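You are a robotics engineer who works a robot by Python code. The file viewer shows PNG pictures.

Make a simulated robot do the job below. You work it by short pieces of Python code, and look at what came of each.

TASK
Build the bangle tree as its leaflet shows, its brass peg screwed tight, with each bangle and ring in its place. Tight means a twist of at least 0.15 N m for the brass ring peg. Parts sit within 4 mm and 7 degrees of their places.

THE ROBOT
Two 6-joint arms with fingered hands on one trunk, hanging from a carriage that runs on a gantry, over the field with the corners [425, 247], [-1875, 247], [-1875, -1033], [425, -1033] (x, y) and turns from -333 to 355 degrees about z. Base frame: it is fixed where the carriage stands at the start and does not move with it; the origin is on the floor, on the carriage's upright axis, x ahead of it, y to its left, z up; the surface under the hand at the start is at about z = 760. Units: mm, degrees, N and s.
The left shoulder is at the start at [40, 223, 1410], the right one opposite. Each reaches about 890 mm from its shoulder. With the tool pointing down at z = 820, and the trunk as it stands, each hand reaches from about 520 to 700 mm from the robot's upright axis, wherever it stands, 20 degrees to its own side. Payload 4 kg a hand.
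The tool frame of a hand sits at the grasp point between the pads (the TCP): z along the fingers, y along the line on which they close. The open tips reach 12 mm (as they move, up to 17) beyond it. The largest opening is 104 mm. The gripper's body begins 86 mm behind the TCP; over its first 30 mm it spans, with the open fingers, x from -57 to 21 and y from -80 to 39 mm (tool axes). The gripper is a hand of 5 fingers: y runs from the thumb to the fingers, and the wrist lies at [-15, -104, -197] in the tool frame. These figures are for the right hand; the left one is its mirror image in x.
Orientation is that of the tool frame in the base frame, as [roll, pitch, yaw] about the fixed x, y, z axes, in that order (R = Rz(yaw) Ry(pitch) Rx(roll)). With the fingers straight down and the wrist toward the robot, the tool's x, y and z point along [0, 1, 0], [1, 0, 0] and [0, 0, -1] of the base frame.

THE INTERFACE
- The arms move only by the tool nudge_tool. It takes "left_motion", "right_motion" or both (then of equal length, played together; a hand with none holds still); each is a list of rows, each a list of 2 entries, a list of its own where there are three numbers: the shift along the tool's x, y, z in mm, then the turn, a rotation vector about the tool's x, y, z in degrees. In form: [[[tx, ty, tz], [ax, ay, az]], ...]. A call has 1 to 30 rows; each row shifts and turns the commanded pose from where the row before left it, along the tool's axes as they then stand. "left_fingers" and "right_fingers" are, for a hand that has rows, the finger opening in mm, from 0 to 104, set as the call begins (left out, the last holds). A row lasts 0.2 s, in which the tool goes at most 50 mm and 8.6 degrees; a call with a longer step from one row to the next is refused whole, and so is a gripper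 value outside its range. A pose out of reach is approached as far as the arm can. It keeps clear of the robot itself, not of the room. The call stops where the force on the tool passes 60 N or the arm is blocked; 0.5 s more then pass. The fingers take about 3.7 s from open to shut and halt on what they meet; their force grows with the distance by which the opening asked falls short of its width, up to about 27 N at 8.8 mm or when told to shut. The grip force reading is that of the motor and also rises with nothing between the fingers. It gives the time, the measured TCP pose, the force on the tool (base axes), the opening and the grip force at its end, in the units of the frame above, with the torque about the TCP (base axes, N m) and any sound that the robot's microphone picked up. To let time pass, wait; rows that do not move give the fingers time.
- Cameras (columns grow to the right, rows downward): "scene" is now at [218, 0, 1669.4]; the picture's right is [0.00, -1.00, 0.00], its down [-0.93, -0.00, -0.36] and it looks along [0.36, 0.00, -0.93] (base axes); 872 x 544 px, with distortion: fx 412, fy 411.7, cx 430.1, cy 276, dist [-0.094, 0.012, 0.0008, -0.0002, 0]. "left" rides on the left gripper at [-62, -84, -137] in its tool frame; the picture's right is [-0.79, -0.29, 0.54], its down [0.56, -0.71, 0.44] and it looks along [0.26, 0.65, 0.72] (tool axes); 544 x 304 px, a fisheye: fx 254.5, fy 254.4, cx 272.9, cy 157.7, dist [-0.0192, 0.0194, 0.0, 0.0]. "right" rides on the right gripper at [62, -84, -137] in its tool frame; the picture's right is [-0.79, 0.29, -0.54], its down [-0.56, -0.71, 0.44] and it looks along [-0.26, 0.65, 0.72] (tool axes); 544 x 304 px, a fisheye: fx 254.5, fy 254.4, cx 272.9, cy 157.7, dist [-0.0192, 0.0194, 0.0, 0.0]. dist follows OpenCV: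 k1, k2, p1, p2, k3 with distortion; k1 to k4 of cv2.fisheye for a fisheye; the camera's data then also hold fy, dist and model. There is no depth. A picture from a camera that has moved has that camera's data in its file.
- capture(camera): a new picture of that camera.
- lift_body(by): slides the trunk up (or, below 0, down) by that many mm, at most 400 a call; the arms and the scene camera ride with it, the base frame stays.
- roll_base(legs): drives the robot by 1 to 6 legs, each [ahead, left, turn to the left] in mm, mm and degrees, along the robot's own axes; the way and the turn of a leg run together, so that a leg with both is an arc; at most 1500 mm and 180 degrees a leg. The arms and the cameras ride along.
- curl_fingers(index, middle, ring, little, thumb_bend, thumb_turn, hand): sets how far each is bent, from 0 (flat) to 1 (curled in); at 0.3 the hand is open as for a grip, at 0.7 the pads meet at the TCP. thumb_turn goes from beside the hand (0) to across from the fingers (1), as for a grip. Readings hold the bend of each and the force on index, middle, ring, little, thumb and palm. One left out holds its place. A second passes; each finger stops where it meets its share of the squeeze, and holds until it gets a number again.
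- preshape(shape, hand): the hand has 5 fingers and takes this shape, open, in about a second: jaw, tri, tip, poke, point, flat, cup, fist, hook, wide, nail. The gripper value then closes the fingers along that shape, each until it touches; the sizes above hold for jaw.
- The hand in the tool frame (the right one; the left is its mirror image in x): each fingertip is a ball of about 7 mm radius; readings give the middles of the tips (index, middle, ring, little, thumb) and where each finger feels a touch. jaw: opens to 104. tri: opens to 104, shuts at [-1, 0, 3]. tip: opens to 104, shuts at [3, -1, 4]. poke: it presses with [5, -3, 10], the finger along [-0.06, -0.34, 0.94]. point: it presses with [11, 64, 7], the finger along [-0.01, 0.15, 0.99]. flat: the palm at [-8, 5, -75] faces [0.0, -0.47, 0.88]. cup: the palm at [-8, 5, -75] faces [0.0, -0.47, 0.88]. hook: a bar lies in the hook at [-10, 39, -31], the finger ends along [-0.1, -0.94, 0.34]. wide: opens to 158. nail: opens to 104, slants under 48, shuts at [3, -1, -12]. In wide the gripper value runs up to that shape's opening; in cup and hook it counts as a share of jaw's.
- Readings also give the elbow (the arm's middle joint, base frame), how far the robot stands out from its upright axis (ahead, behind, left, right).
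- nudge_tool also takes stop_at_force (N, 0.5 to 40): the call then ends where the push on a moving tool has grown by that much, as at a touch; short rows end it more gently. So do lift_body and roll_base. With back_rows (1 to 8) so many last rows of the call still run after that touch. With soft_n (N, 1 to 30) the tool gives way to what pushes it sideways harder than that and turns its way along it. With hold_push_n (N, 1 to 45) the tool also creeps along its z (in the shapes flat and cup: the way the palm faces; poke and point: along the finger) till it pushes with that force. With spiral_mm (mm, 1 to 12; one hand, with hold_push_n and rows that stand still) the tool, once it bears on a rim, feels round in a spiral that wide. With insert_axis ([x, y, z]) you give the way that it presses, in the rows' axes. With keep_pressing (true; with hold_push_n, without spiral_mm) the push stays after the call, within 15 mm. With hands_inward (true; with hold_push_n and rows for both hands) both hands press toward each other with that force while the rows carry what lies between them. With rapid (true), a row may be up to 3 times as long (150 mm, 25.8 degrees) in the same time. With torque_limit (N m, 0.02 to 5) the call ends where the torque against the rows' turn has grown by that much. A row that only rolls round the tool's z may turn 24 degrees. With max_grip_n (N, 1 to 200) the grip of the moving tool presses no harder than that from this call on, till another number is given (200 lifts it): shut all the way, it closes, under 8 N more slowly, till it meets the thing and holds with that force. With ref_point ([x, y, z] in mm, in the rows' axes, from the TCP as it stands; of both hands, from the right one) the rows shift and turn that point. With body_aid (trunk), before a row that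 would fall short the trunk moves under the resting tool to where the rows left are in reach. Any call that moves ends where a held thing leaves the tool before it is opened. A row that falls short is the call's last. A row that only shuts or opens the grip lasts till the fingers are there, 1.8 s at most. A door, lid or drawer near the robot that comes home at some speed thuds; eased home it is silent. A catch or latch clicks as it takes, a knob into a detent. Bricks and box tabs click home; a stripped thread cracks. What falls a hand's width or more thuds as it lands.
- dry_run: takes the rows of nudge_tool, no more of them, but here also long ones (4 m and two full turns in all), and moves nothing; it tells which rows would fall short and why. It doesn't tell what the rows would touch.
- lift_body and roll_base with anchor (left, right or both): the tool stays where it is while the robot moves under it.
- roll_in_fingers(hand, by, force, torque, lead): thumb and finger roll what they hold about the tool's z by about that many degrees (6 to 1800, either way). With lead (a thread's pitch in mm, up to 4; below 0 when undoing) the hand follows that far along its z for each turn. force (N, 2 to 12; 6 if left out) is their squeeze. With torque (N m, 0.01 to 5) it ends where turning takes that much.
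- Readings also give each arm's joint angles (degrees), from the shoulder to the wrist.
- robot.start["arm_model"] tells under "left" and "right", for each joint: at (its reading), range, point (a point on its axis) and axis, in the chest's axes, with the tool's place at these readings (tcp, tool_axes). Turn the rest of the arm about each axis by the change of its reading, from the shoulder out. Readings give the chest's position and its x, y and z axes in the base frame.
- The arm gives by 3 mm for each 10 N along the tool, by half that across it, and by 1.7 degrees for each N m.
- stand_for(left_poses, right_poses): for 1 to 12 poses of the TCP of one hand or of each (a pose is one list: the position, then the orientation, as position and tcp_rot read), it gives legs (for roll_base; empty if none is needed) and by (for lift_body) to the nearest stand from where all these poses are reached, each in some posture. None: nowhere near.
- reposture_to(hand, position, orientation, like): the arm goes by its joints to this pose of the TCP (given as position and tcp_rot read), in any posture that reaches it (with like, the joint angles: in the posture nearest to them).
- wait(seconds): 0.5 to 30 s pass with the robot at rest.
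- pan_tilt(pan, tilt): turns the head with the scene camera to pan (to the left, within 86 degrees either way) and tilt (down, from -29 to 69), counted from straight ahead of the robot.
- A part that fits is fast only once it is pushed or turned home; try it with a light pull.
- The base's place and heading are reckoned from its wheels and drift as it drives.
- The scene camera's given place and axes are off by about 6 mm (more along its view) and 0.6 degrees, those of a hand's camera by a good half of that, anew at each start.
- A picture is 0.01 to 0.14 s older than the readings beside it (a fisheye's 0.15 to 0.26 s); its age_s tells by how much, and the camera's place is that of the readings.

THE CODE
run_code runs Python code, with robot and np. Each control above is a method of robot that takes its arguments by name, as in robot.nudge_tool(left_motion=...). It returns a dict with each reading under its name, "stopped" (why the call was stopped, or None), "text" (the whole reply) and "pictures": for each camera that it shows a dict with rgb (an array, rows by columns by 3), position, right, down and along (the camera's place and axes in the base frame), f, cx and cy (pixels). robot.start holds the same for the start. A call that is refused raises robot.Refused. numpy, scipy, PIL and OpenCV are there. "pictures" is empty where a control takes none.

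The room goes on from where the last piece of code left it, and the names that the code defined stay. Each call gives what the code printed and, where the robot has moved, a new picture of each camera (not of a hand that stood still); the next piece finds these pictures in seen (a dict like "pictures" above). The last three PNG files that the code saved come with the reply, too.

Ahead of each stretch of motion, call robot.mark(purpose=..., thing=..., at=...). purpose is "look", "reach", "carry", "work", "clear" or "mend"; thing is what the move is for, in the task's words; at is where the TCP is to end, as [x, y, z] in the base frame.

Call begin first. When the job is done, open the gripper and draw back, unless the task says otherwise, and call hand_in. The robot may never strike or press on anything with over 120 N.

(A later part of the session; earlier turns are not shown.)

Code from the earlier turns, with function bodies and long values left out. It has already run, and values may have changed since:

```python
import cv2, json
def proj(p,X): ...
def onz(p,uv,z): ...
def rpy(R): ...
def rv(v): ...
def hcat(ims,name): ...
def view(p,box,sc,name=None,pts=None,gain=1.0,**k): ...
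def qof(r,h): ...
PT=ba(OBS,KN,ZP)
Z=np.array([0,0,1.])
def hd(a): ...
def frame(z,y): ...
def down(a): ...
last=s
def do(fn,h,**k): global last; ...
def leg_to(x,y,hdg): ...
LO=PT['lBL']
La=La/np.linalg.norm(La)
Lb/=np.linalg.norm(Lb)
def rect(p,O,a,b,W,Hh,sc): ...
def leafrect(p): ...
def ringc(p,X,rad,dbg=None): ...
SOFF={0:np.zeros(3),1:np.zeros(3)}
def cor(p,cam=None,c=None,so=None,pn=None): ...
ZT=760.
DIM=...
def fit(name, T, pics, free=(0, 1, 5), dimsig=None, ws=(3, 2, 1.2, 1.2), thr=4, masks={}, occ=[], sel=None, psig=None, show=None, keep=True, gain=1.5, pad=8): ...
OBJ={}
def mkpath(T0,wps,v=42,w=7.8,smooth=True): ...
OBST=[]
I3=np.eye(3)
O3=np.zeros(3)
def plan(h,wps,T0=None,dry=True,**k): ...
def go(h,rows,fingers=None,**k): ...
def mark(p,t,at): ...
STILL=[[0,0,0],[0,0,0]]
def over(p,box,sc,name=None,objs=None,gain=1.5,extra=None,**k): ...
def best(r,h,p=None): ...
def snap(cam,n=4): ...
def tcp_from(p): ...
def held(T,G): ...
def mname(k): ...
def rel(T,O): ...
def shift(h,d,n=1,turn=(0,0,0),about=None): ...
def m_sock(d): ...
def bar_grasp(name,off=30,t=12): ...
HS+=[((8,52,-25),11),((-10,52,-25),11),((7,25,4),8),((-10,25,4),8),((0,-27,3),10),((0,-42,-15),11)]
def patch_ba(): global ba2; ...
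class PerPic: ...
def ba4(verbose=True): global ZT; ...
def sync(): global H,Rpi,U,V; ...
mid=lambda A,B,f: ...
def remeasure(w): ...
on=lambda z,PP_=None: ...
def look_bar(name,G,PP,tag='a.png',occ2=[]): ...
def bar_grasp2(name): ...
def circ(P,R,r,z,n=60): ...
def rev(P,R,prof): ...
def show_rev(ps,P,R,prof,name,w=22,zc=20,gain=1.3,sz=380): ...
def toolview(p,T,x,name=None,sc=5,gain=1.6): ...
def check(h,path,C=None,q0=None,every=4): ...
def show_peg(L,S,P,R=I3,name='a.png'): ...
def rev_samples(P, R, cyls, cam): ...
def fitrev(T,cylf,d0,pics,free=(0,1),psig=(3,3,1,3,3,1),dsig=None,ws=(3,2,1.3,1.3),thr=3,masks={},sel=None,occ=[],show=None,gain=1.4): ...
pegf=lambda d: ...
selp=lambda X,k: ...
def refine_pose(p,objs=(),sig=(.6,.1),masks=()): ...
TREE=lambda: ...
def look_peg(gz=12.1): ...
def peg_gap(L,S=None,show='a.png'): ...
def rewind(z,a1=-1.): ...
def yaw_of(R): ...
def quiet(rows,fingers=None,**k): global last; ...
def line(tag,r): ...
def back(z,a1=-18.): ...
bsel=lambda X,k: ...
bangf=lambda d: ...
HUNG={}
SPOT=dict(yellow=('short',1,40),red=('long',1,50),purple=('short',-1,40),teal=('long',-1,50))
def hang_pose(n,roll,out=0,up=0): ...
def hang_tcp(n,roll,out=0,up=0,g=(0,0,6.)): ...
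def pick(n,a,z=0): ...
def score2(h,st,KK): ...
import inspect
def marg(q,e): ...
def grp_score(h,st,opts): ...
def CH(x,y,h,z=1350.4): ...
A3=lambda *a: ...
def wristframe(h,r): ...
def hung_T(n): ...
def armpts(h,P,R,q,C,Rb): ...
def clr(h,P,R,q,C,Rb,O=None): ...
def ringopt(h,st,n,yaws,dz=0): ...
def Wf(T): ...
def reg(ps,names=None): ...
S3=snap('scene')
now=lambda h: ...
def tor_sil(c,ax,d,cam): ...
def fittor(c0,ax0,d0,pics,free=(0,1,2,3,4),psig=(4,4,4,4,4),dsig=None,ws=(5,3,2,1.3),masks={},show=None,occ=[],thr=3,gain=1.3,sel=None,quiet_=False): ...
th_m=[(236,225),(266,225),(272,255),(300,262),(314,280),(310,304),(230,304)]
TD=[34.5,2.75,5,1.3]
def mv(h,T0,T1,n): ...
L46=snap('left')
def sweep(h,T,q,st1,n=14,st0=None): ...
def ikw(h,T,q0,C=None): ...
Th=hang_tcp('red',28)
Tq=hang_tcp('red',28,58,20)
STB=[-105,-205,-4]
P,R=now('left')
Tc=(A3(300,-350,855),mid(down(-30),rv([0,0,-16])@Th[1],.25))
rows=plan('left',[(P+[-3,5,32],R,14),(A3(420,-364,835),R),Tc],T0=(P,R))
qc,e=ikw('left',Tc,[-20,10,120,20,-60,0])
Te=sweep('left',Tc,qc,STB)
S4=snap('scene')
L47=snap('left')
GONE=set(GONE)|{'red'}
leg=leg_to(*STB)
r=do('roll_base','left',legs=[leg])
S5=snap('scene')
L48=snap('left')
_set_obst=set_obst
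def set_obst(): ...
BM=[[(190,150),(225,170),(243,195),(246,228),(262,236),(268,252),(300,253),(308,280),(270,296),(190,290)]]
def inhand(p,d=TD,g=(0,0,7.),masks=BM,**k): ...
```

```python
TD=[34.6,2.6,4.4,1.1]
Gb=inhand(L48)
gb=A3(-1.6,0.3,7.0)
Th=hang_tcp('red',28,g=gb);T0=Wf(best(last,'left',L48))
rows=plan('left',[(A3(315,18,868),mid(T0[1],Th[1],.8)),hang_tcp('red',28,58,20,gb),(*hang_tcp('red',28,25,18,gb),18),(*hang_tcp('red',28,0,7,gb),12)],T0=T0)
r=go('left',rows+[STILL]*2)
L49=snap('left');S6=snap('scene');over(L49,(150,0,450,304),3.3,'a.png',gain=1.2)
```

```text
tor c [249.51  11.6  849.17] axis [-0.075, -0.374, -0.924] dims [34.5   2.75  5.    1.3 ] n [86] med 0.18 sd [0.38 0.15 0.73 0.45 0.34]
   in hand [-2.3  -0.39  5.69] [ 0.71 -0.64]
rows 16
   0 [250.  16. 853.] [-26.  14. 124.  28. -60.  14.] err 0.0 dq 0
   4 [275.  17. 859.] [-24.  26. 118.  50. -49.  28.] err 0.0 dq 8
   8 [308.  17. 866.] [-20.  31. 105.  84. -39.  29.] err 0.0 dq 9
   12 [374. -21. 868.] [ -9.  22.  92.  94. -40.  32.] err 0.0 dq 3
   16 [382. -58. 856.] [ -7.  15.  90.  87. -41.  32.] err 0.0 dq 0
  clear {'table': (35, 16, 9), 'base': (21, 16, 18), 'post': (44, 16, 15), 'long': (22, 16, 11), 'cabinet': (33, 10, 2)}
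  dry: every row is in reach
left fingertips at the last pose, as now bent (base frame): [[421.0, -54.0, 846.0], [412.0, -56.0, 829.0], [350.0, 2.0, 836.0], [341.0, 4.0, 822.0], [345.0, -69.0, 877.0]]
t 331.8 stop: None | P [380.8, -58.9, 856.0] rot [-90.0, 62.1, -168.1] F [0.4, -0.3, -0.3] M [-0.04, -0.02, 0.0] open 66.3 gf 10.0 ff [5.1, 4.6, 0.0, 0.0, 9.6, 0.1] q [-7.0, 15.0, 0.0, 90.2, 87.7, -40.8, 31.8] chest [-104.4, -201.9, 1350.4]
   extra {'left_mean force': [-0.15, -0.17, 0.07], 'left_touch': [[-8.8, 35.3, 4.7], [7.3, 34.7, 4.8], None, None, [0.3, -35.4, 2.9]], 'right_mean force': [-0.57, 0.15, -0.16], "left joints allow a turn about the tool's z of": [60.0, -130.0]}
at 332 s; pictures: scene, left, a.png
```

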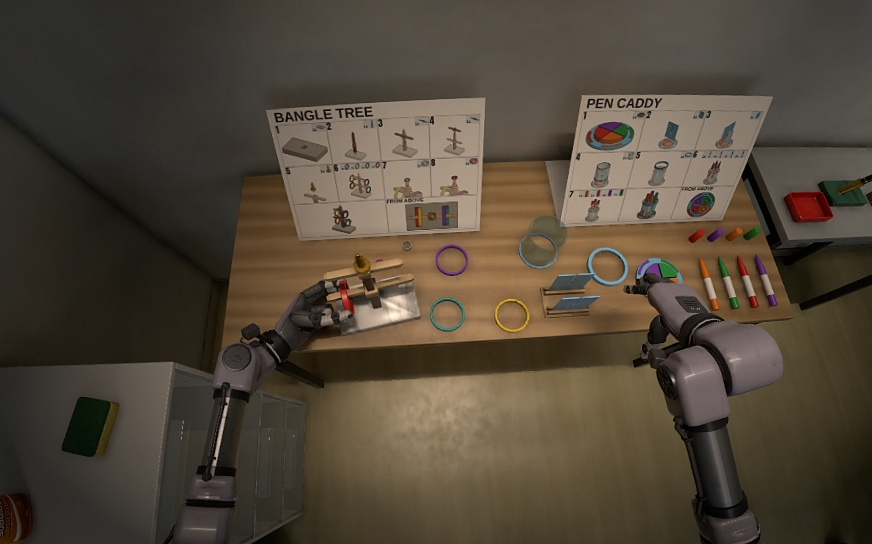

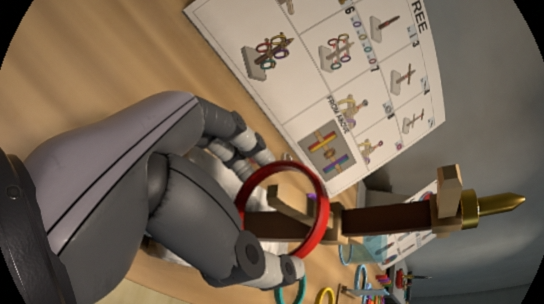

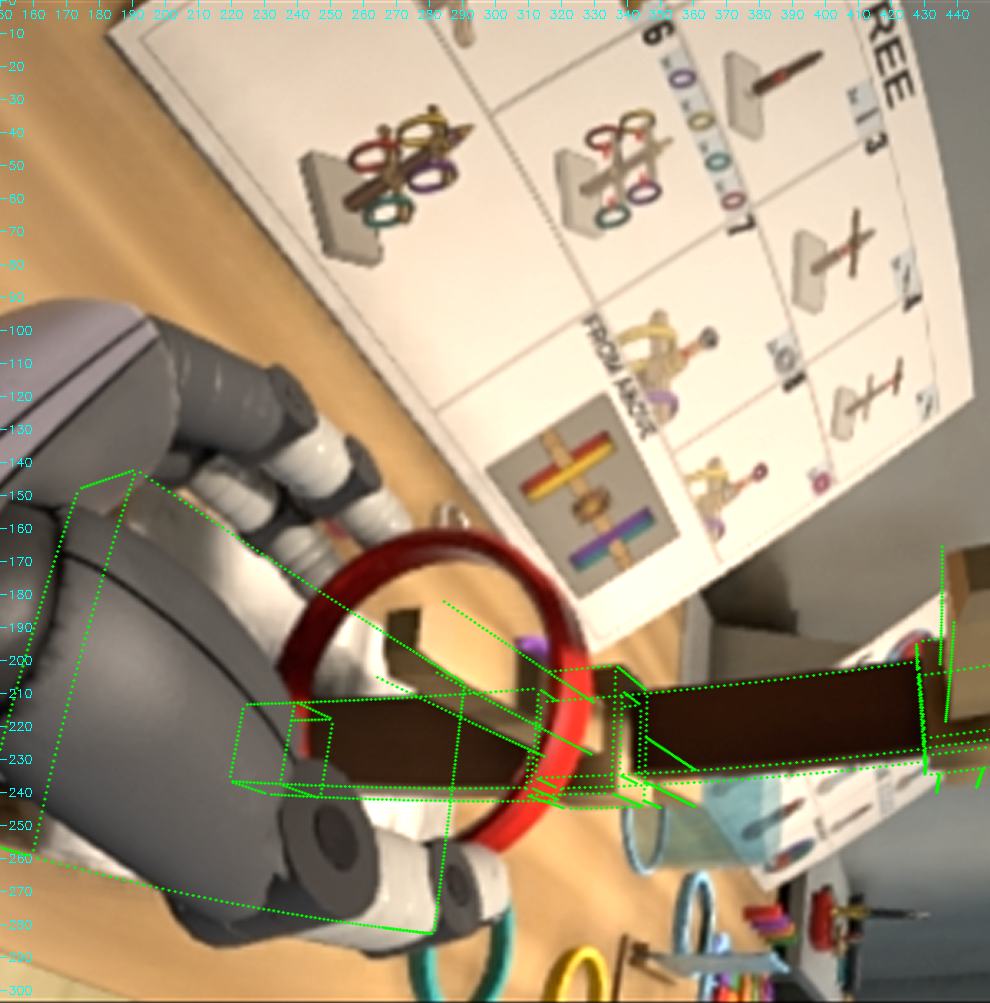

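```python
print(tcp_from(L49)[0])
HM=[[(0,150),(140,88),(200,92),(240,110),(275,158),(245,185),(246,228),(262,236),(268,252),(300,253),(308,280),(270,296),(0,304)]]
def ringmask(p,c,ax,d=None,grow=1.5):
    d=np.array(d if d is not None else TD,float)+[0,grow,grow,0];pc=cor(p);u=proj(pc,tor_sil(c,ax,d,pc['position'])).reshape(2,-1,2)
    return [cv2.convexHull(np.vstack([u[0][np.arange(i,i+5)%72],u[1][np.arange(i,i+5)%72]]).astype(np.float32))[:,0] for i in range(0,72,4)]
Gb=inhand(L49,TD);T=tcp_from(L49);c_,R_=held(T,Gb)
refine_pose(L49,[('post',OBJ['post'],[('long',OBJ['long']),('short',OBJ['short']),('base',OBJ['base'])]),('long',OBJ['long'],[('post',OBJ['post'])]),('short',OBJ['short'],[('post',OBJ['post'])])],sig=(1.5,.3),masks=HM+ringmask(L49,c_,R_[:,2]))
def rep(n,c,ax):
    bar,sg,d=SPOT[n];P,R=OBJ[bar];l=R.T@(c-P);a=R.T@ax*np.sign(ax@R[:,1]);print('  ',n,'on bar: u',l[0].round(2),'along',(l[1]*sg).round(2),'(want',d,') gap',(l[2]-16.5+31.4).round(2),'yaw',np.degrees(-a[0]).round(1),'tilt',np.degrees(a[2]).round(1))
Gb=inhand(L49,TD,g=(-1,0,8));T=tcp_from(L49);c_,R_=held(T,Gb);rep('red',c_,R_[:,2])
c2,a2,_=fittor(c_,R_[:,2],TD,[L49,S6],masks={0:BM},occ=TREE(),show='a.png');rep('red',c2,a2)
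over(S6,(310,245,430,340),9,'b.png',gain=1.2,extra=tor_sil(c_,R_[:,2],TD,cor(S6)['position']))
print(DIM['long'],rpy(OBJ['long'][1]))
```

```text
[380.98 -58.37 855.65]
tor c [383.87 -66.13 856.33] axis [0.213, -0.977, -0.021] dims [34.6  2.6  4.4  1.1] n [86] med 0.15 sd [0.43 0.64 0.35 0.45 0.36]
   in hand [-1.17  0.77  8.19] [0.89 0.97]
refined left 34 [ 0.18  0.45 -0.56  0.08 -0.35  0.36] 0.53 [380.28 -57.63 855.03]
tor c [383.16 -65.41 855.65] axis [0.212, -0.977, -0.03] dims [34.6  2.6  4.4  1.1] n [85] med 0.14 sd [0.36 0.53 0.29 0.41 0.34]
   in hand [-1.17  0.77  8.2 ] [0.89 0.98]
   red on bar: u -1.04 along 49.32 (want 50 ) gap 5.09 yaw 0.3 tilt 1.6
tor c [382.68 -64.42 856.1 ] axis [0.196, -0.981, -0.018] dims [34.6  2.6  4.4  1.1] n [84, 117] med 0.29 sd [0.12 0.11 0.09 0.23 0.2 ]
   red on bar: u -1.31 along 50.39 (want 50 ) gap 5.53 yaw -0.7 tilt 0.9
[ 29.99  24.09  21.09  20.11  14.26  12.19  11.67 164.  ] [ 0.14  0.14 11.94]
at 332 s; pictures: a.png, b.png
```

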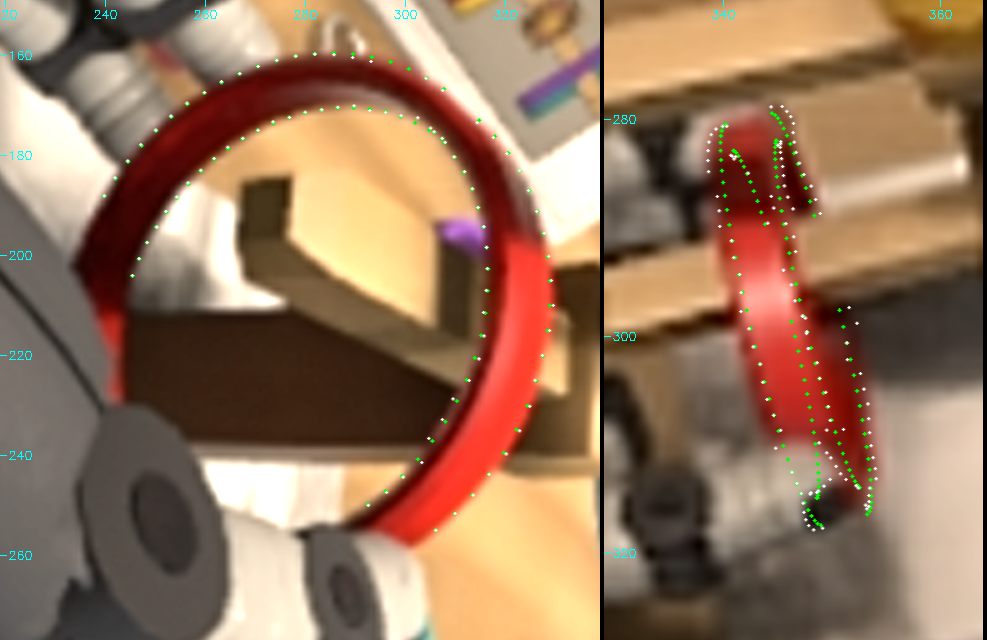

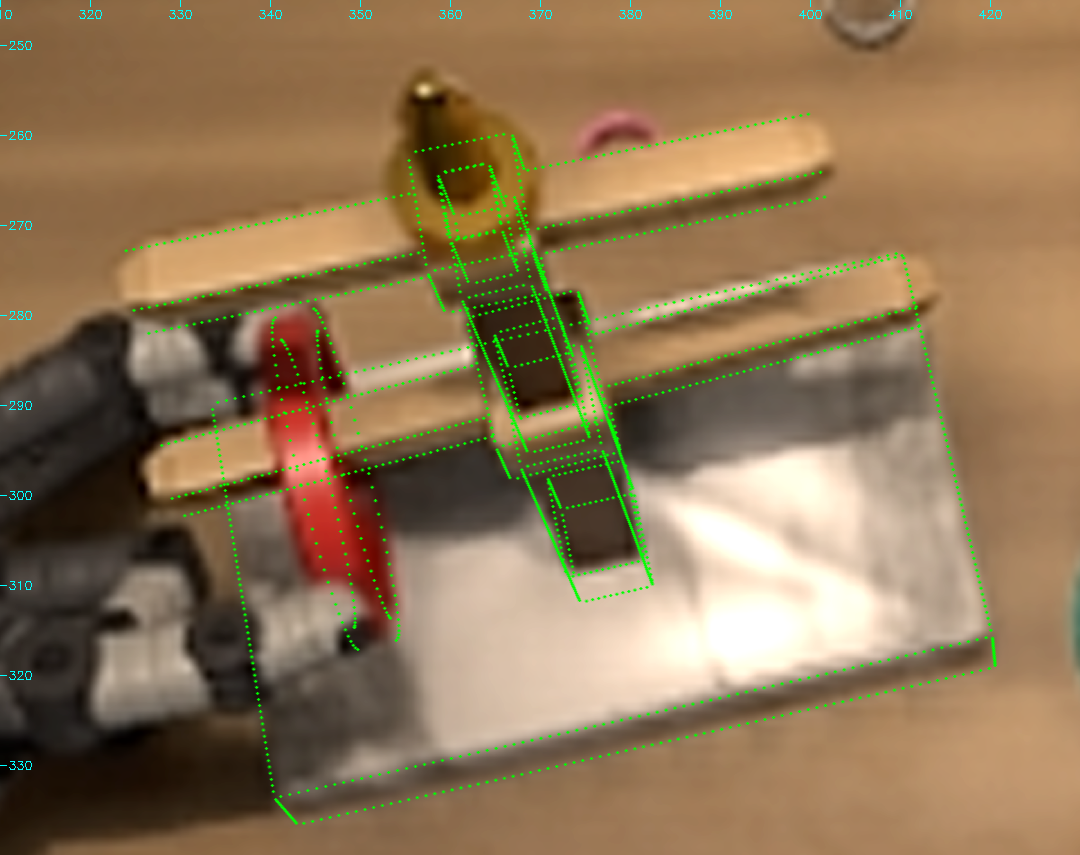

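```python
u=OBJ['long'][1][:,0]
r=go('left',shift('left',u*1.1-Z*4.9,2),stop_at_force=2)
mark('clear','red bangle',hang_tcp('red',28,58,5,gb)[0])
r=go('left',[STILL]*4,92)
L50=snap('left');S7=snap('scene')
hcat([view(L50,(190,120,400,304),3.5,gain=1.2,ticks=20),view(S7,(310,245,430,340),6.7,gain=1.2,ticks=20)],'a.png')
```

```text
t 332.7 stop: None | P [383.1, -57.5, 852.0] rot [-90.0, 62.1, -168.1] F [0.2, 0.1, -0.5] M [-0.01, -0.03, -0.04] open 66.3 gf 9.7 ff [5.2, 4.7, 0.0, 0.0, 9.7, 0.0] q [-6.3, 14.9, 0.0, 88.8, 88.5, -41.0, 30.6] chest [-104.5, -201.9, 1350.4]
   extra {'left_touch': [[-8.8, 35.8, 3.7], [7.8, 35.2, 3.7], None, None, [0.0, -35.6, 2.7]], "left joints allow a turn about the tool's z of": [60.0, -120.0]}
t 334.6 stop: None | P [383.3, -57.7, 852.2] rot [-90.0, 62.1, -168.1] F [0.4, 1.0, 0.1] M [0.0, 0.0, 0.0] open 91.4 gf 0.0 ff [0.0, 0.0, 0.0, 0.0, 0.0, 0.0] q [-6.3, 14.9, 0.0, 88.8, 88.5, -41.0, 30.6] chest [-104.4, -201.9, 1350.4]
   extra {'left_mean force': [0.12, -0.05, 0.01], 'right_mean force': [-0.14, 0.01, 0.0], "left joints allow a turn about the tool's z of": [60.0, -120.0]}
at 335 s; pictures: scene, left, a.png
```

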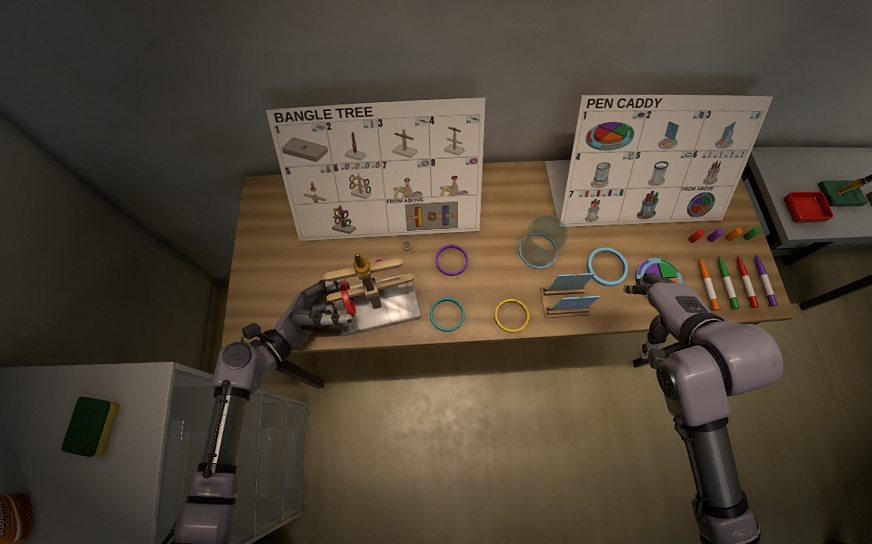

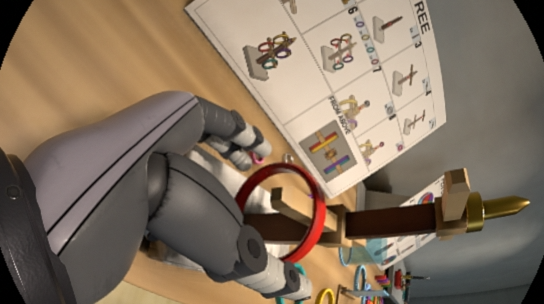

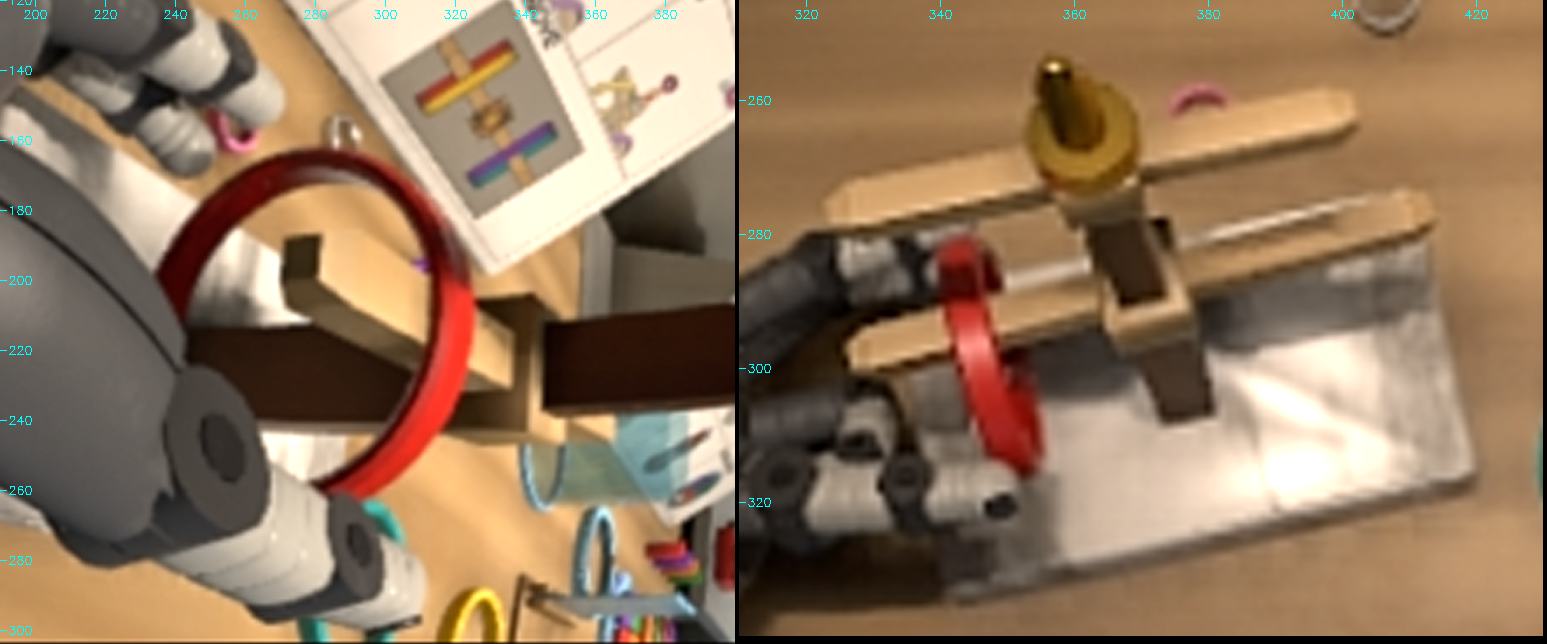

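```python
def TOBJ(): return [('post',OBJ['post'],[('long',OBJ['long']),('short',OBJ['short']),('base',OBJ['base'])]),('long',OBJ['long'],[('post',OBJ['post'])]),('short',OBJ['short'],[('post',OBJ['post'])])]
HM2=[[(0,150),(140,88),(200,88),(240,105),(275,150),(245,175),(246,228),(262,236),(268,252),(300,265),(315,280),(315,304),(0,304)]]
c_,R_=hang_pose('red',0)
refine_pose(L50,TOBJ(),sig=(1.5,.3),masks=HM2+ringmask(L50,c_,R_[:,2],grow=3))
c2,a2,_=fittor(c_,R_[:,2],TD,[L50],masks={0:HM2},occ=TREE());rep('red',c2,a2)
c2,a2,_=fittor(c2,a2,TD,[L50,S7],masks={0:HM2},occ=TREE(),show='a.png');rep('red',c2,a2)
over(L50,(240,170,470,270),6.5,'b.png',gain=1.2)
```

```text
refined left 34 [-1.01  0.62 -0.17 -0.04 -0.04  0.05] 0.44 [382.64 -57.65 851.36]
tor c [385.41 -67.84 848.82] axis [0.238, -0.971, -0.011] dims [34.6  2.6  4.4  1.1] n [71] med 0.17 sd [0.46 0.73 0.4  0.54 0.38]
   red on bar: u 0.67 along 46.46 (want 50 ) gap -1.73 yaw 1.8 tilt 0.5
tor c [384.71 -66.55 849.56] axis [0.22, -0.976, -0.001] dims [34.6  2.6  4.4  1.1] n [73, 112] med 0.3 sd [0.11 0.14 0.11 0.22 0.25]
   red on bar: u 0.25 along 47.88 (want 50 ) gap -0.99 yaw 0.7 tilt -0.1
at 335 s; pictures: a.png, b.png
```

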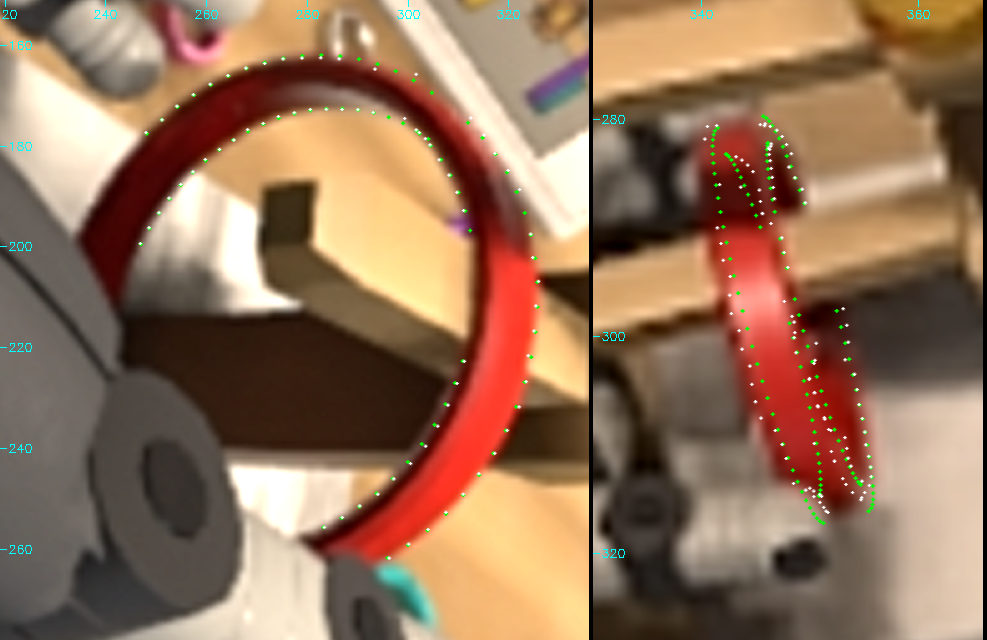

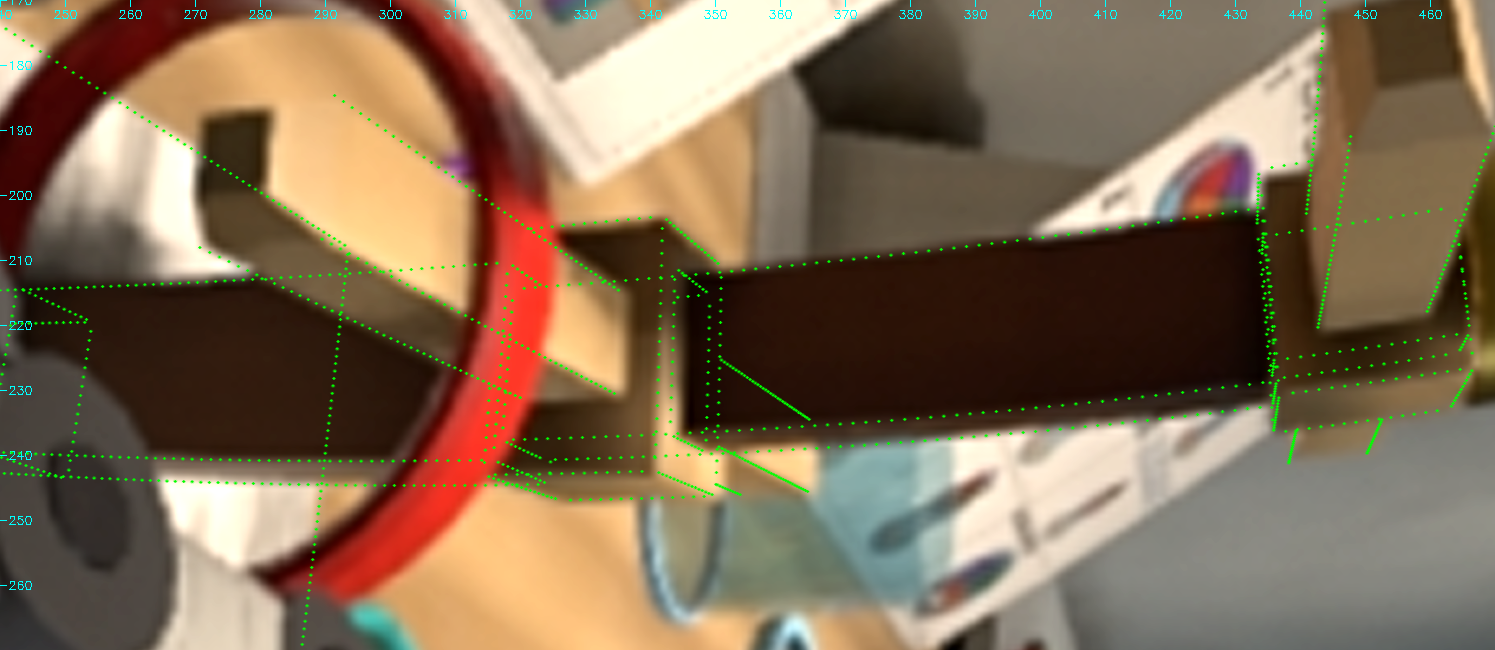

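```python
from scipy.ndimage import map_coordinates
def samp(p,X):
    uv=proj(cor(p),X);return np.stack([map_coordinates(p['f32'][:,:,c],[uv[:,1],uv[:,0]],order=3) for c in range(3)],-1)
def bartop(p,n,name=None):
    bar,sg,d=SPOT[n];P,R=OBJ[bar];ss=np.arange(d-14,d+14,.1);out=[]
    for u_ in (-3,0,3):
        I=samp(p,P+np.outer(ss*sg,R[:,1])+R[:,0]*u_+Z*20.5);bg=(I[:15].mean(0)+I[-15:].mean(0))/2;fg=I[np.linalg.norm(I-bg,axis=1).argmax()];w=(I-bg)@(fg-bg)/((fg-bg)@(fg-bg));k=np.nonzero(w>.45)[0];out.append([ss[k[0]],ss[k[-1]]])
    print('  ',n,'edges',np.round(out,1).tolist(),'mid',np.mean(out).round(2))
bartop(S6,'red');bartop(S7,'red')
c2,a2,d_=fittor(hang_pose('red',0,-2)[0],R_[:,2],TD,[L50],(0,1,3,4),dsig=(1,.3,.5,0),masks={0:HM2},occ=TREE());rep('red',c2,a2)
Tl=fit('long',OBJ['long'],[S5,S7,L48,L50],free=(0,1,2,5),masks={3:HM2+ringmask(L50,c2,a2),1:ringmask(S7,c2,a2)},occ=[('post',OBJ['post']),('short',OBJ['short'])],keep=False);print(OBJ['long'][0])
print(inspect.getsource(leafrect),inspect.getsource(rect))
ims=[rect(cor(p),LO+250*La+0*Lb,La,Lb,170,110,4.5) for p in (L49,L50)]
hcat([np.clip(i,0,255).astype(np.uint8) for i in ims],'a.png')
```

```text
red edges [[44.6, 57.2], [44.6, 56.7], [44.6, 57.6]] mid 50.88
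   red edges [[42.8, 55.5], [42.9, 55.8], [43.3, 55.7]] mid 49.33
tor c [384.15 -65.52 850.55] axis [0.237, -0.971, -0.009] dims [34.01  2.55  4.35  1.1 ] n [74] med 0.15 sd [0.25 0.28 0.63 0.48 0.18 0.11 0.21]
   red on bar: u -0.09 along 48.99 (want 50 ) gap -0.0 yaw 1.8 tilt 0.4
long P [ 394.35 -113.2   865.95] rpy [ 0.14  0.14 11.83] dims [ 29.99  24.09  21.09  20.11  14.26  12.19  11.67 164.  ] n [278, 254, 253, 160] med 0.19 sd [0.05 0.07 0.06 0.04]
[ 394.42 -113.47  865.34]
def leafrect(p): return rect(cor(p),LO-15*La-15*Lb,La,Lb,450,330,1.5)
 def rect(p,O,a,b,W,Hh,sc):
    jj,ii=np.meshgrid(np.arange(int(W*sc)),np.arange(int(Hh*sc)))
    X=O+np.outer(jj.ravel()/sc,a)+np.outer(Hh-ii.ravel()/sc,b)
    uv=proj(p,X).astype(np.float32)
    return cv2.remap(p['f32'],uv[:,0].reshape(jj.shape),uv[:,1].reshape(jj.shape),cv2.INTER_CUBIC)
at 335 s; pictures: a.png
```

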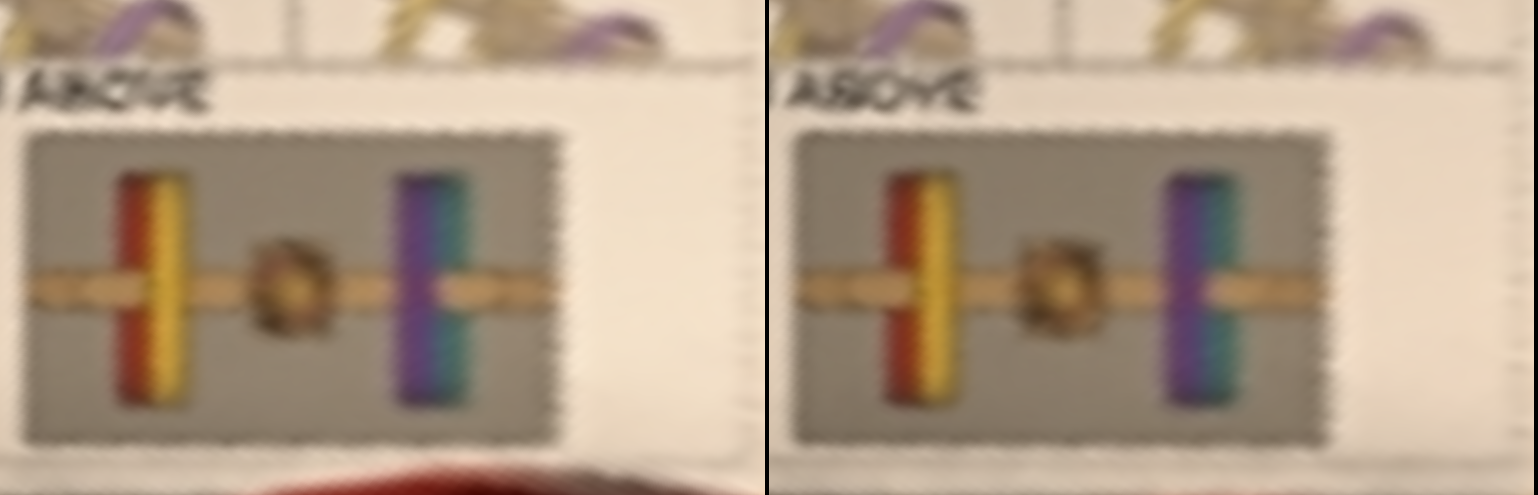

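```python
TD=[34.1,2.6,4.5,1.1]
OBJ['long']=(A3(394.38,-113.3,865.7),OBJ['long'][1])
HUNG['red']=hung_T('red');set_obst()
HS_open=HS[:12]+[((10,62,-26),10),((-10,62,-26),10),((10,54,4),7),((-10,54,4),7),((0,-54,3),9),((0,-56,-14),10),((-45,7,-40),9),((-29,17,-29),9)];HS[:]=HS_open
T0=tcp_from(L50);STA2=[-100,-465,-19]
Rc_=mid(down(-22),Th[1],.25);Te=(A3(245,15,865),Rc_)
rows=plan('left',[(T0[0]-T0[1][:,2]*22+Z*3,T0[1],12),(T0[0]-T0[1][:,2]*60+Z*8,T0[1],25),(A3(315,20,865),mid(Rc_,Th[1],.8)),Te],T0=T0)
qc,e=ikw('left',Te,[-20,10,120,20,-60,0]);Tc=sweep('left',Te,qc,STA2)
Tp=pick('yellow',-40);check('left',mkpath(Tc,[(Tp[0]+Z*38,Tp[1]),Tp]),CH(*STA2),qc,2)
```

```text
rows 16
   0 [383. -58. 851.] [ -6.  15.  89.  89. -41.  30.] err 0.0 dq 0
   4 [370. -13. 858.] [ -9.  23.  89.  97. -41.  28.] err 0.0 dq 3
   8 [303.  19. 865.] [-20.  32. 105.  85. -40.  25.] err 0.0 dq 7
   12 [270.  17. 865.] [-24.  28. 118.  55. -49.  22.] err 0.0 dq 7
   16 [245.  15. 865.] [-26.  19. 126.  35. -60.  10.] err 0.0 dq 2
  clear {'table': (30, 0, 9), 'base': (16, 0, 18), 'post': (50, 0, 15), 'long': (21, 0, 11), 'red': (2, 0, 15), 'cabinet': (26, 6, 2)}
  dry: every row is in reach
left fingertips at the last pose, as now bent (base frame): [[294.0, -6.0, 865.0], [297.0, 13.0, 857.0], [246.0, 60.0, 907.0], [246.0, 78.0, 907.0], [191.0, 22.0, 865.0]]
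 sweep left end [ 294.07 -347.41  865.  ] {'table': (89, np.float64(0.0), 15), 'base': (65, np.float64(0.23), 15), 'long': (37, np.float64(0.15), 13), 'red': (10, np.float64(0.23), 13), 'short': (60, np.float64(0.54), 7), 'post': (34, np.float64(0.38), 13), 'peg': (65, np.float64(0.54), 7)}
   0 [ 294. -347.  865.] [-26.  19. 126.  35. -60.  10.] err 0.0 dq 0
   2 [ 309. -360.  851.] [-21.  12. 123.  29. -65.   0.] err 0.0 dq 7
   4 [ 339. -386.  823.] [-14.  -0. 114.  16. -66. -17.] err 0.0 dq 8
   6 [ 353. -399.  781.] [-11.  -4. 104.  11. -59. -26.] err 0.0 dq 5
   7 [ 353. -399.  772.] [-11.  -4. 102.  11. -57. -26.] err 0.0 dq 2
  clear {'table': (-1, 7, 16), 'tube': (39, 6, 13), 'rack': (23, 7, 14), 'plates': (28, 7, 12)}
at 335 s; pictures: scene
```

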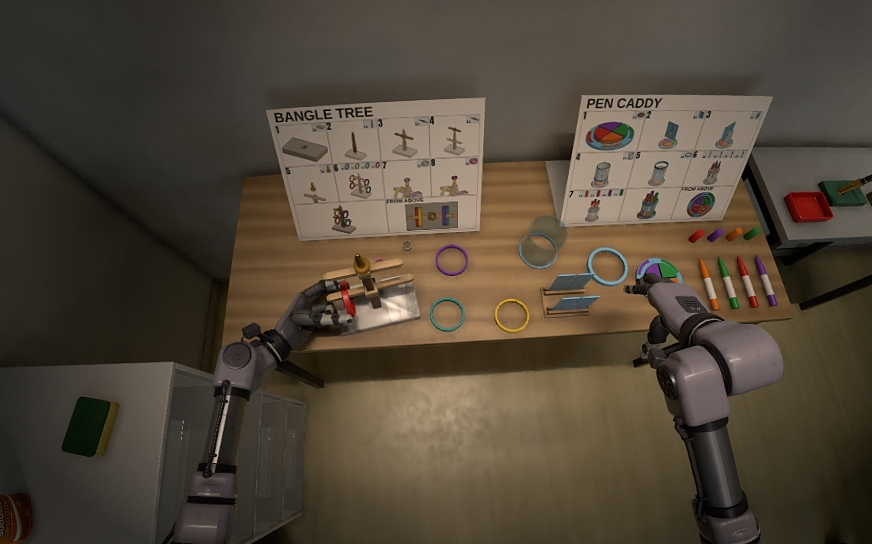

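```python
STA2=[-125,-470,-18]
Rc_=mid(down(-30),Th[1],.2);Te=(A3(230,10,860),Rc_)
rows=plan('left',[(T0[0]-T0[1][:,2]*22+Z*3,T0[1],12),(T0[0]-T0[1][:,2]*58+Z*8,T0[1],25),(A3(308,14,865),mid(Rc_,Th[1],.8)),Te],T0=T0)
qc,e=ikw('left',Te,[-20,10,120,20,-60,0]);Tc=sweep('left',Te,qc,STA2)
check('left',mkpath(Tc,[(Tp[0]+Z*38,Tp[1]),Tp]),CH(*STA2),qc,4)
r=go('left',rows,88)
Tc=sweep('left',now('left'),qof(last,'left'),STA2)
```

```text
rows 17
   0 [383. -58. 851.] [ -6.  15.  89.  89. -41.  30.] err 0.0 dq 0
   4 [370. -13. 858.] [ -9.  23.  89.  97. -41.  28.] err 0.0 dq 3
   8 [297.  13. 864.] [-20.  32. 105.  88. -41.  21.] err 0.0 dq 5
   12 [264.  12. 862.] [-24.  30. 117.  62. -49.  16.] err 0.0 dq 7
   16 [232.  10. 860.] [-27.  19. 127.  38. -61.   0.] err 0.0 dq 5
   17 [230.  10. 860.] [-27.  18. 127.  36. -62.  -2.] err 0.0 dq 2
  clear {'table': (30, 0, 9), 'base': (16, 0, 18), 'post': (50, 0, 15), 'long': (21, 0, 11), 'red': (2, 0, 15), 'cabinet': (28, 6, 2)}
  dry: every row is in reach
left fingertips at the last pose, as now bent (base frame): [[276.0, -18.0, 861.0], [282.0, 0.0, 854.0], [236.0, 51.0, 905.0], [239.0, 69.0, 906.0], [178.0, 25.0, 858.0]]
 sweep left end [ 251.19 -346.71  860.  ] {'table': (86, np.float64(0.31), 15), 'base': (72, np.float64(0.15), 15), 'long': (60, np.float64(0.15), 13), 'red': (35, np.float64(0.23), 13), 'post': (63, np.float64(0.31), 13), 'short': (83, np.float64(0.38), 7), 'peg': (88, np.float64(0.54), 7)}
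   0 [ 251. -347.  860.] [-27.  18. 127.  36. -62.  -2.] err 0.0 dq 0
   4 [ 343. -394.  805.] [ -8.  -2. 106.  14. -64. -24.] err 0.0 dq 8
   6 [ 353. -399.  772.] [ -6.  -3.  98.  13. -58. -27.] err 0.0 dq 2
  clear {'table': (-1, 6, 16), 'tube': (39, 6, 13), 'rack': (23, 6, 14), 'plates': (28, 6, 12)}
t 338.6 stop: None | P [230.8, 9.6, 862.4] rot [179.5, 18.9, 70.8] F [0.6, -0.3, 0.4] M [0.03, 0.02, 0.01] open 85.3 gf 0.0 ff [0.1, 0.0, 0.1, 0.0, 0.0, 0.1] q [-26.8, 18.1, 0.0, 127.3, 36.3, -62.5, -1.3] chest [-104.3, -202.1, 1350.4]
   extra {"left joints allow a turn about the tool's z of": [100.0, -50.0]}
 sweep left end [ 252.58 -347.12  862.41] {'base': (73, np.float64(0.15), 15), 'long': (59, np.float64(0.15), 13), 'red': (33, np.float64(0.23), 13), 'post': (61, np.float64(0.31), 13), 'table': (88, np.float64(0.38), 15), 'short': (81, np.float64(0.38), 7), 'peg': (85, np.float64(0.54), 7)}
at 339 s; pictures: scene, left
```

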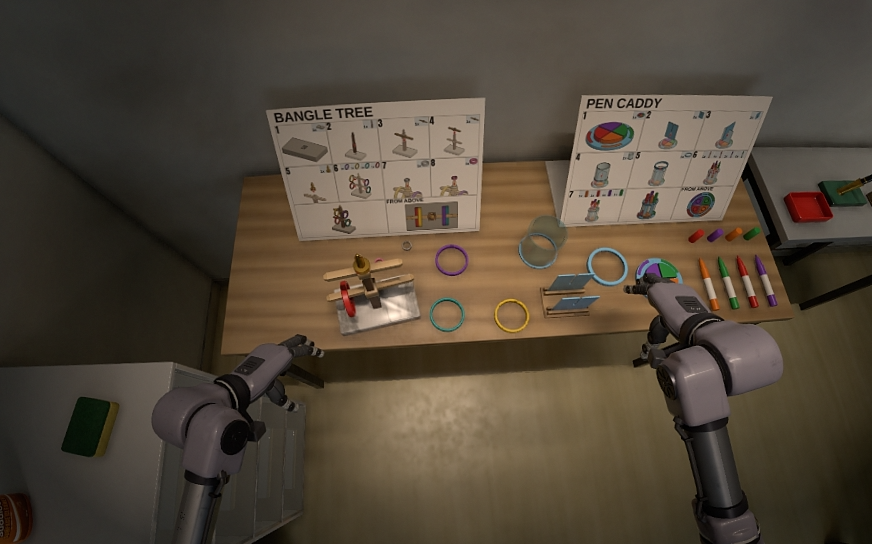

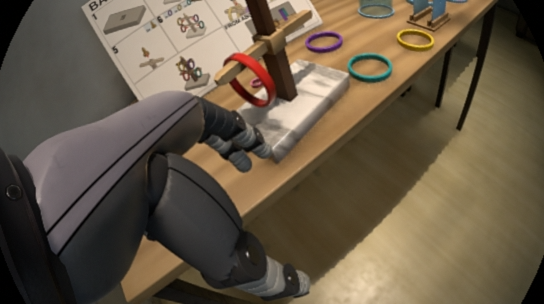

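```python
L51=snap('left');S8=snap('scene');bartop(S8,'red')
mark('reach','yellow bangle',Tp[0])
r=do('roll_base','left',legs=[leg_to(*STA2)]);STAND=4;SOFF[4]=SOFF[2].copy()
S9=snap('scene');reg([S9],['purple','teal','pink','silver'])
Xy=ringc(S9,PT['yellow'],33.5);print(Xy)
if not r['stopped'] and Xy is not None and np.linalg.norm(Xy[:2]-[353,-400])<5:
    Tp=(A3(353.2,-400.3,ZT+12),down(-38))
    rows=plan('left',[(A3(330,-388,835),mid(now('left')[1],Tp[1],.9)),(Tp[0]+Z*36,Tp[1],25)],T0=now('left'))
    r=go('left',rows+[STILL]*2,90);L52=snap('left')
```

```text
red edges [[42.7, 55.0], [42.8, 55.7], [42.9, 55.2]] mid 49.05
t 340.8 stop: None | P [252.6, -343.6, 862.4] rot [179.6, 19.0, 56.9] F [-1.0, -0.7, 0.2] M [0.03, -0.02, -0.02] open 85.3 gf 0.0 ff [0.0, 0.1, 0.0, 0.0, 0.0, 0.0] q [-26.7, 18.1, 0.0, 127.3, 36.3, -62.5, -1.3] chest [-123.8, -467.3, 1349.2]
reg 43 [-0.78  0.55 -0.02] med 0.14 [('s', 'purple', [0.1, 0.0]), ('s', 'pink', [-0.0, 0.0]), ('s', 'silver', [0.1, -0.0])]
[ 351.84 -400.38  765.94]
rows 6
   0 [ 252. -343.  862.] [-27.  18. 128.  36. -62.  -1.] err 0.0 dq 0
   4 [ 337. -391.  825.] [-10.  -3. 111.  12. -67. -22.] err 0.0 dq 6
   6 [ 353. -400.  809.] [ -7.  -5. 105.   9. -64. -24.] err 0.0 dq 1
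  clear {'table': (36, 6, 16), 'tube': (39, 6, 13), 'rack': (35, 6, 14), 'plates': (28, 6, 12)}
  dry: every row is in reach
left fingertips at the last pose, as now bent (base frame): [[389.0, -440.0, 804.0], [401.0, -424.0, 804.0], [365.0, -376.0, 863.0], [373.0, -361.0, 870.0], [314.0, -369.0, 805.0]]
t 342.5 stop: None | P [354.2, -401.2, 808.1] rot [-179.9, 0.0, 52.0] F [0.1, -0.1, 0.0] M [0.0, 0.0, 0.02] open 87.3 gf 0.0 ff [0.0, 0.0, 0.0, 0.1, 0.0, 0.0] q [-6.5, -4.7, 0.0, 104.8, 9.3, -63.8, -23.7] chest [-123.9, -467.5, 1349.2]
   extra {'left_mean force': [0.16, -0.08, 0.06], 'right_mean force': [-0.06, 0.0, -0.29], "left joints allow a turn about the tool's z of": [100.0, -20.0]}
at 343 s; pictures: scene, right, left
```

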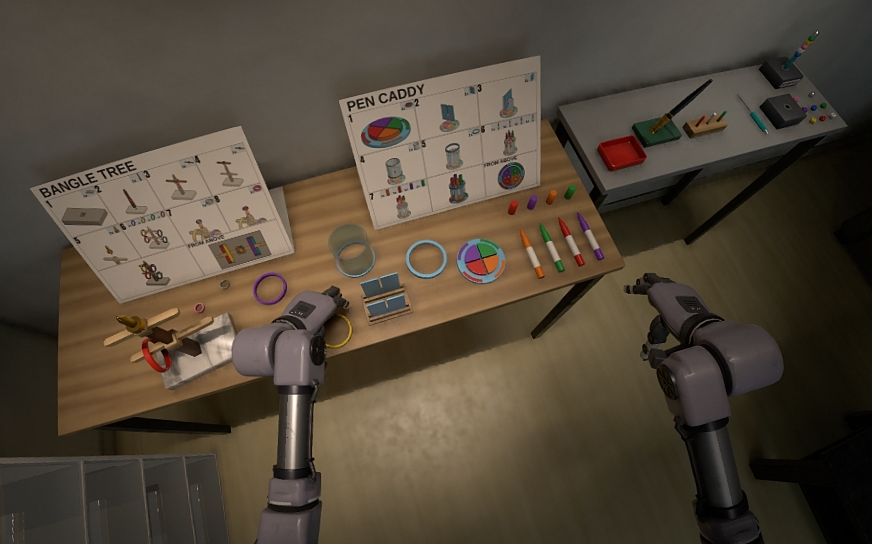

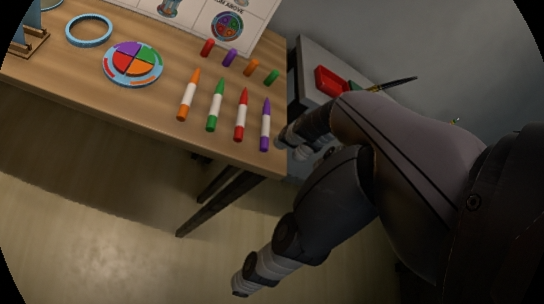

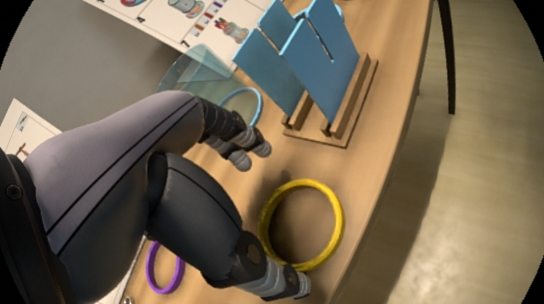

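```python
a=fittor(A3(353.2,-400.3,ZT+4.5),Z,TD,[L52],(0,1),masks={0:[th_m]},show='a.png',ws=(3,2,1.3));print(tcp_from(L52)[0],last['left_fingertips'])
```

```text
tor c [ 352.96 -399.78  765.11] axis [0.0, 0.0, 1.0] dims [34.1  2.6  4.5  1.1] n [108] med 0.46 sd [0.08 0.1 ]
[ 353.6  -399.65  807.92] [[-10.6, 51.9, 4.2], [10.0, 52.0, 4.4], [25.6, -7.3, -54.6], [42.2, -9.7, -62.7], [0.3, -54.0, 2.1]]
at 343 s; pictures: a.png
```

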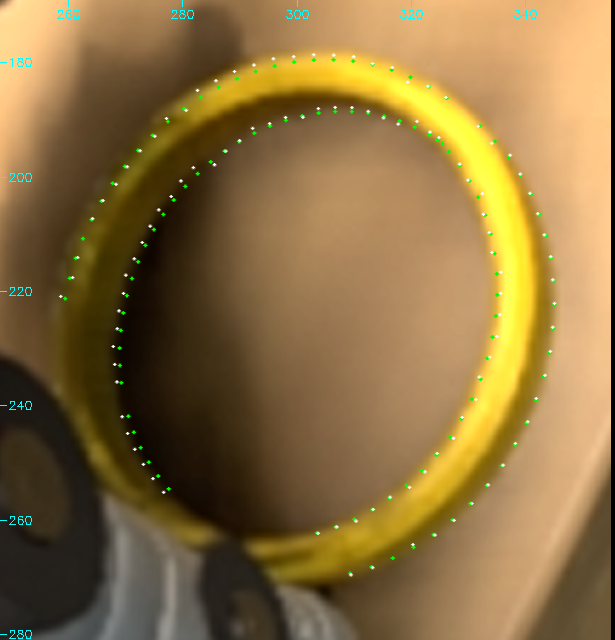

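```python
T0=tcp_from(L52);T1=(np.r_[a[0][:2]+[.3,0],ZT+12.0],down(-38))
r=go('left',mv('left',T0,T1,8),stop_at_force=3)
if not r['stopped']:
    r=go('left',[STILL]*5,0,max_grip_n=10);print(r['left_fingertips'])
L53=snap('left');TD=[34.5,2.55,4.7,1.08];Gb=inhand(L53,TD,show='a.png')
c_,R_=hang_pose('red',0,-1)
refine_pose(L51,TOBJ()+[('base',OBJ['base'],TREE())],sig=(1.5,.3),masks=HM2+ringmask(L51,c_,R_[:,2],grow=3))
c2,a2,_=fittor(c_,R_[:,2],TD,[L50,L51,S8,S9],masks={0:HM2,1:HM2},occ=TREE(),show='b.png',dsig=(.5,.3,.5,0),ws=(3,2,1.3));rep('red',c2,a2)
```

```text
t 344.6 stop: None | P [355.3, -401.7, 773.2] rot [-179.9, 0.0, 52.0] F [0.9, -0.5, 0.0] M [0.0, -0.01, -0.03] open 87.3 gf 0.0 ff [0.0, 0.0, 0.1, 0.0, 0.0, 0.1] q [-6.1, -4.2, 0.0, 98.2, 10.3, -57.7, -24.7] chest [-123.9, -467.6, 1349.2]
   extra {"left joints allow a turn about the tool's z of": [150.0, -20.0]}
t 346.8 stop: None | P [355.7, -401.9, 773.4] rot [-179.9, 0.0, 52.0] F [1.2, 0.7, 0.2] M [0.03, 0.05, 0.0] open 67.5 gf 10.1 ff [5.3, 5.1, 0.0, 0.0, 10.2, 0.0] q [-6.1, -4.3, 0.0, 98.2, 10.2, -57.7, -24.7] chest [-123.8, -467.5, 1349.2]
   extra {'left_mean force': [0.03, -0.04, 0.4], 'left_touch': [[-9.2, 37.6, 4.3], [8.1, 38.1, 3.6], None, None, [-0.5, -34.1, 2.6]], 'right_mean force': [-0.02, -0.18, -0.14], "left joints allow a turn about the tool's z of": [150.0, -20.0]}
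[[-9.1, 42.7, 3.6], [10.8, 42.6, 4.8], [27.6, -5.2, -65.1], [41.2, -9.3, -68.8], [-0.4, -39.0, 3.0]]
tor c [ 356.16 -402.78  765.88] axis [0.007, 0.008, -1.0] dims [34.5   2.55  4.7   1.08] n [82] med 0.19 sd [0.48 0.16 0.77 0.37 0.48]
   in hand [-0.46  2.24  7.59] [0.5  0.07]
refined left 14 [ 0.03  1.86 -1.74 -0.09 -0.08  0.12] 0.47 [229.69  12.15 861.96]
tor c [383.7  -65.38 850.26] axis [0.223, -0.975, 0.008] dims [34.47  1.98  5.26  1.08] n [79, 123, 116, 120] med 0.26 sd [0.09 0.06 0.09 0.16 0.13 0.06 0.08 0.08]
   red on bar: u -0.5 along 49.05 (want 50 ) gap -0.65 yaw 0.9 tilt -0.6
at 347 s; pictures: scene, left, a.png, b.png
```

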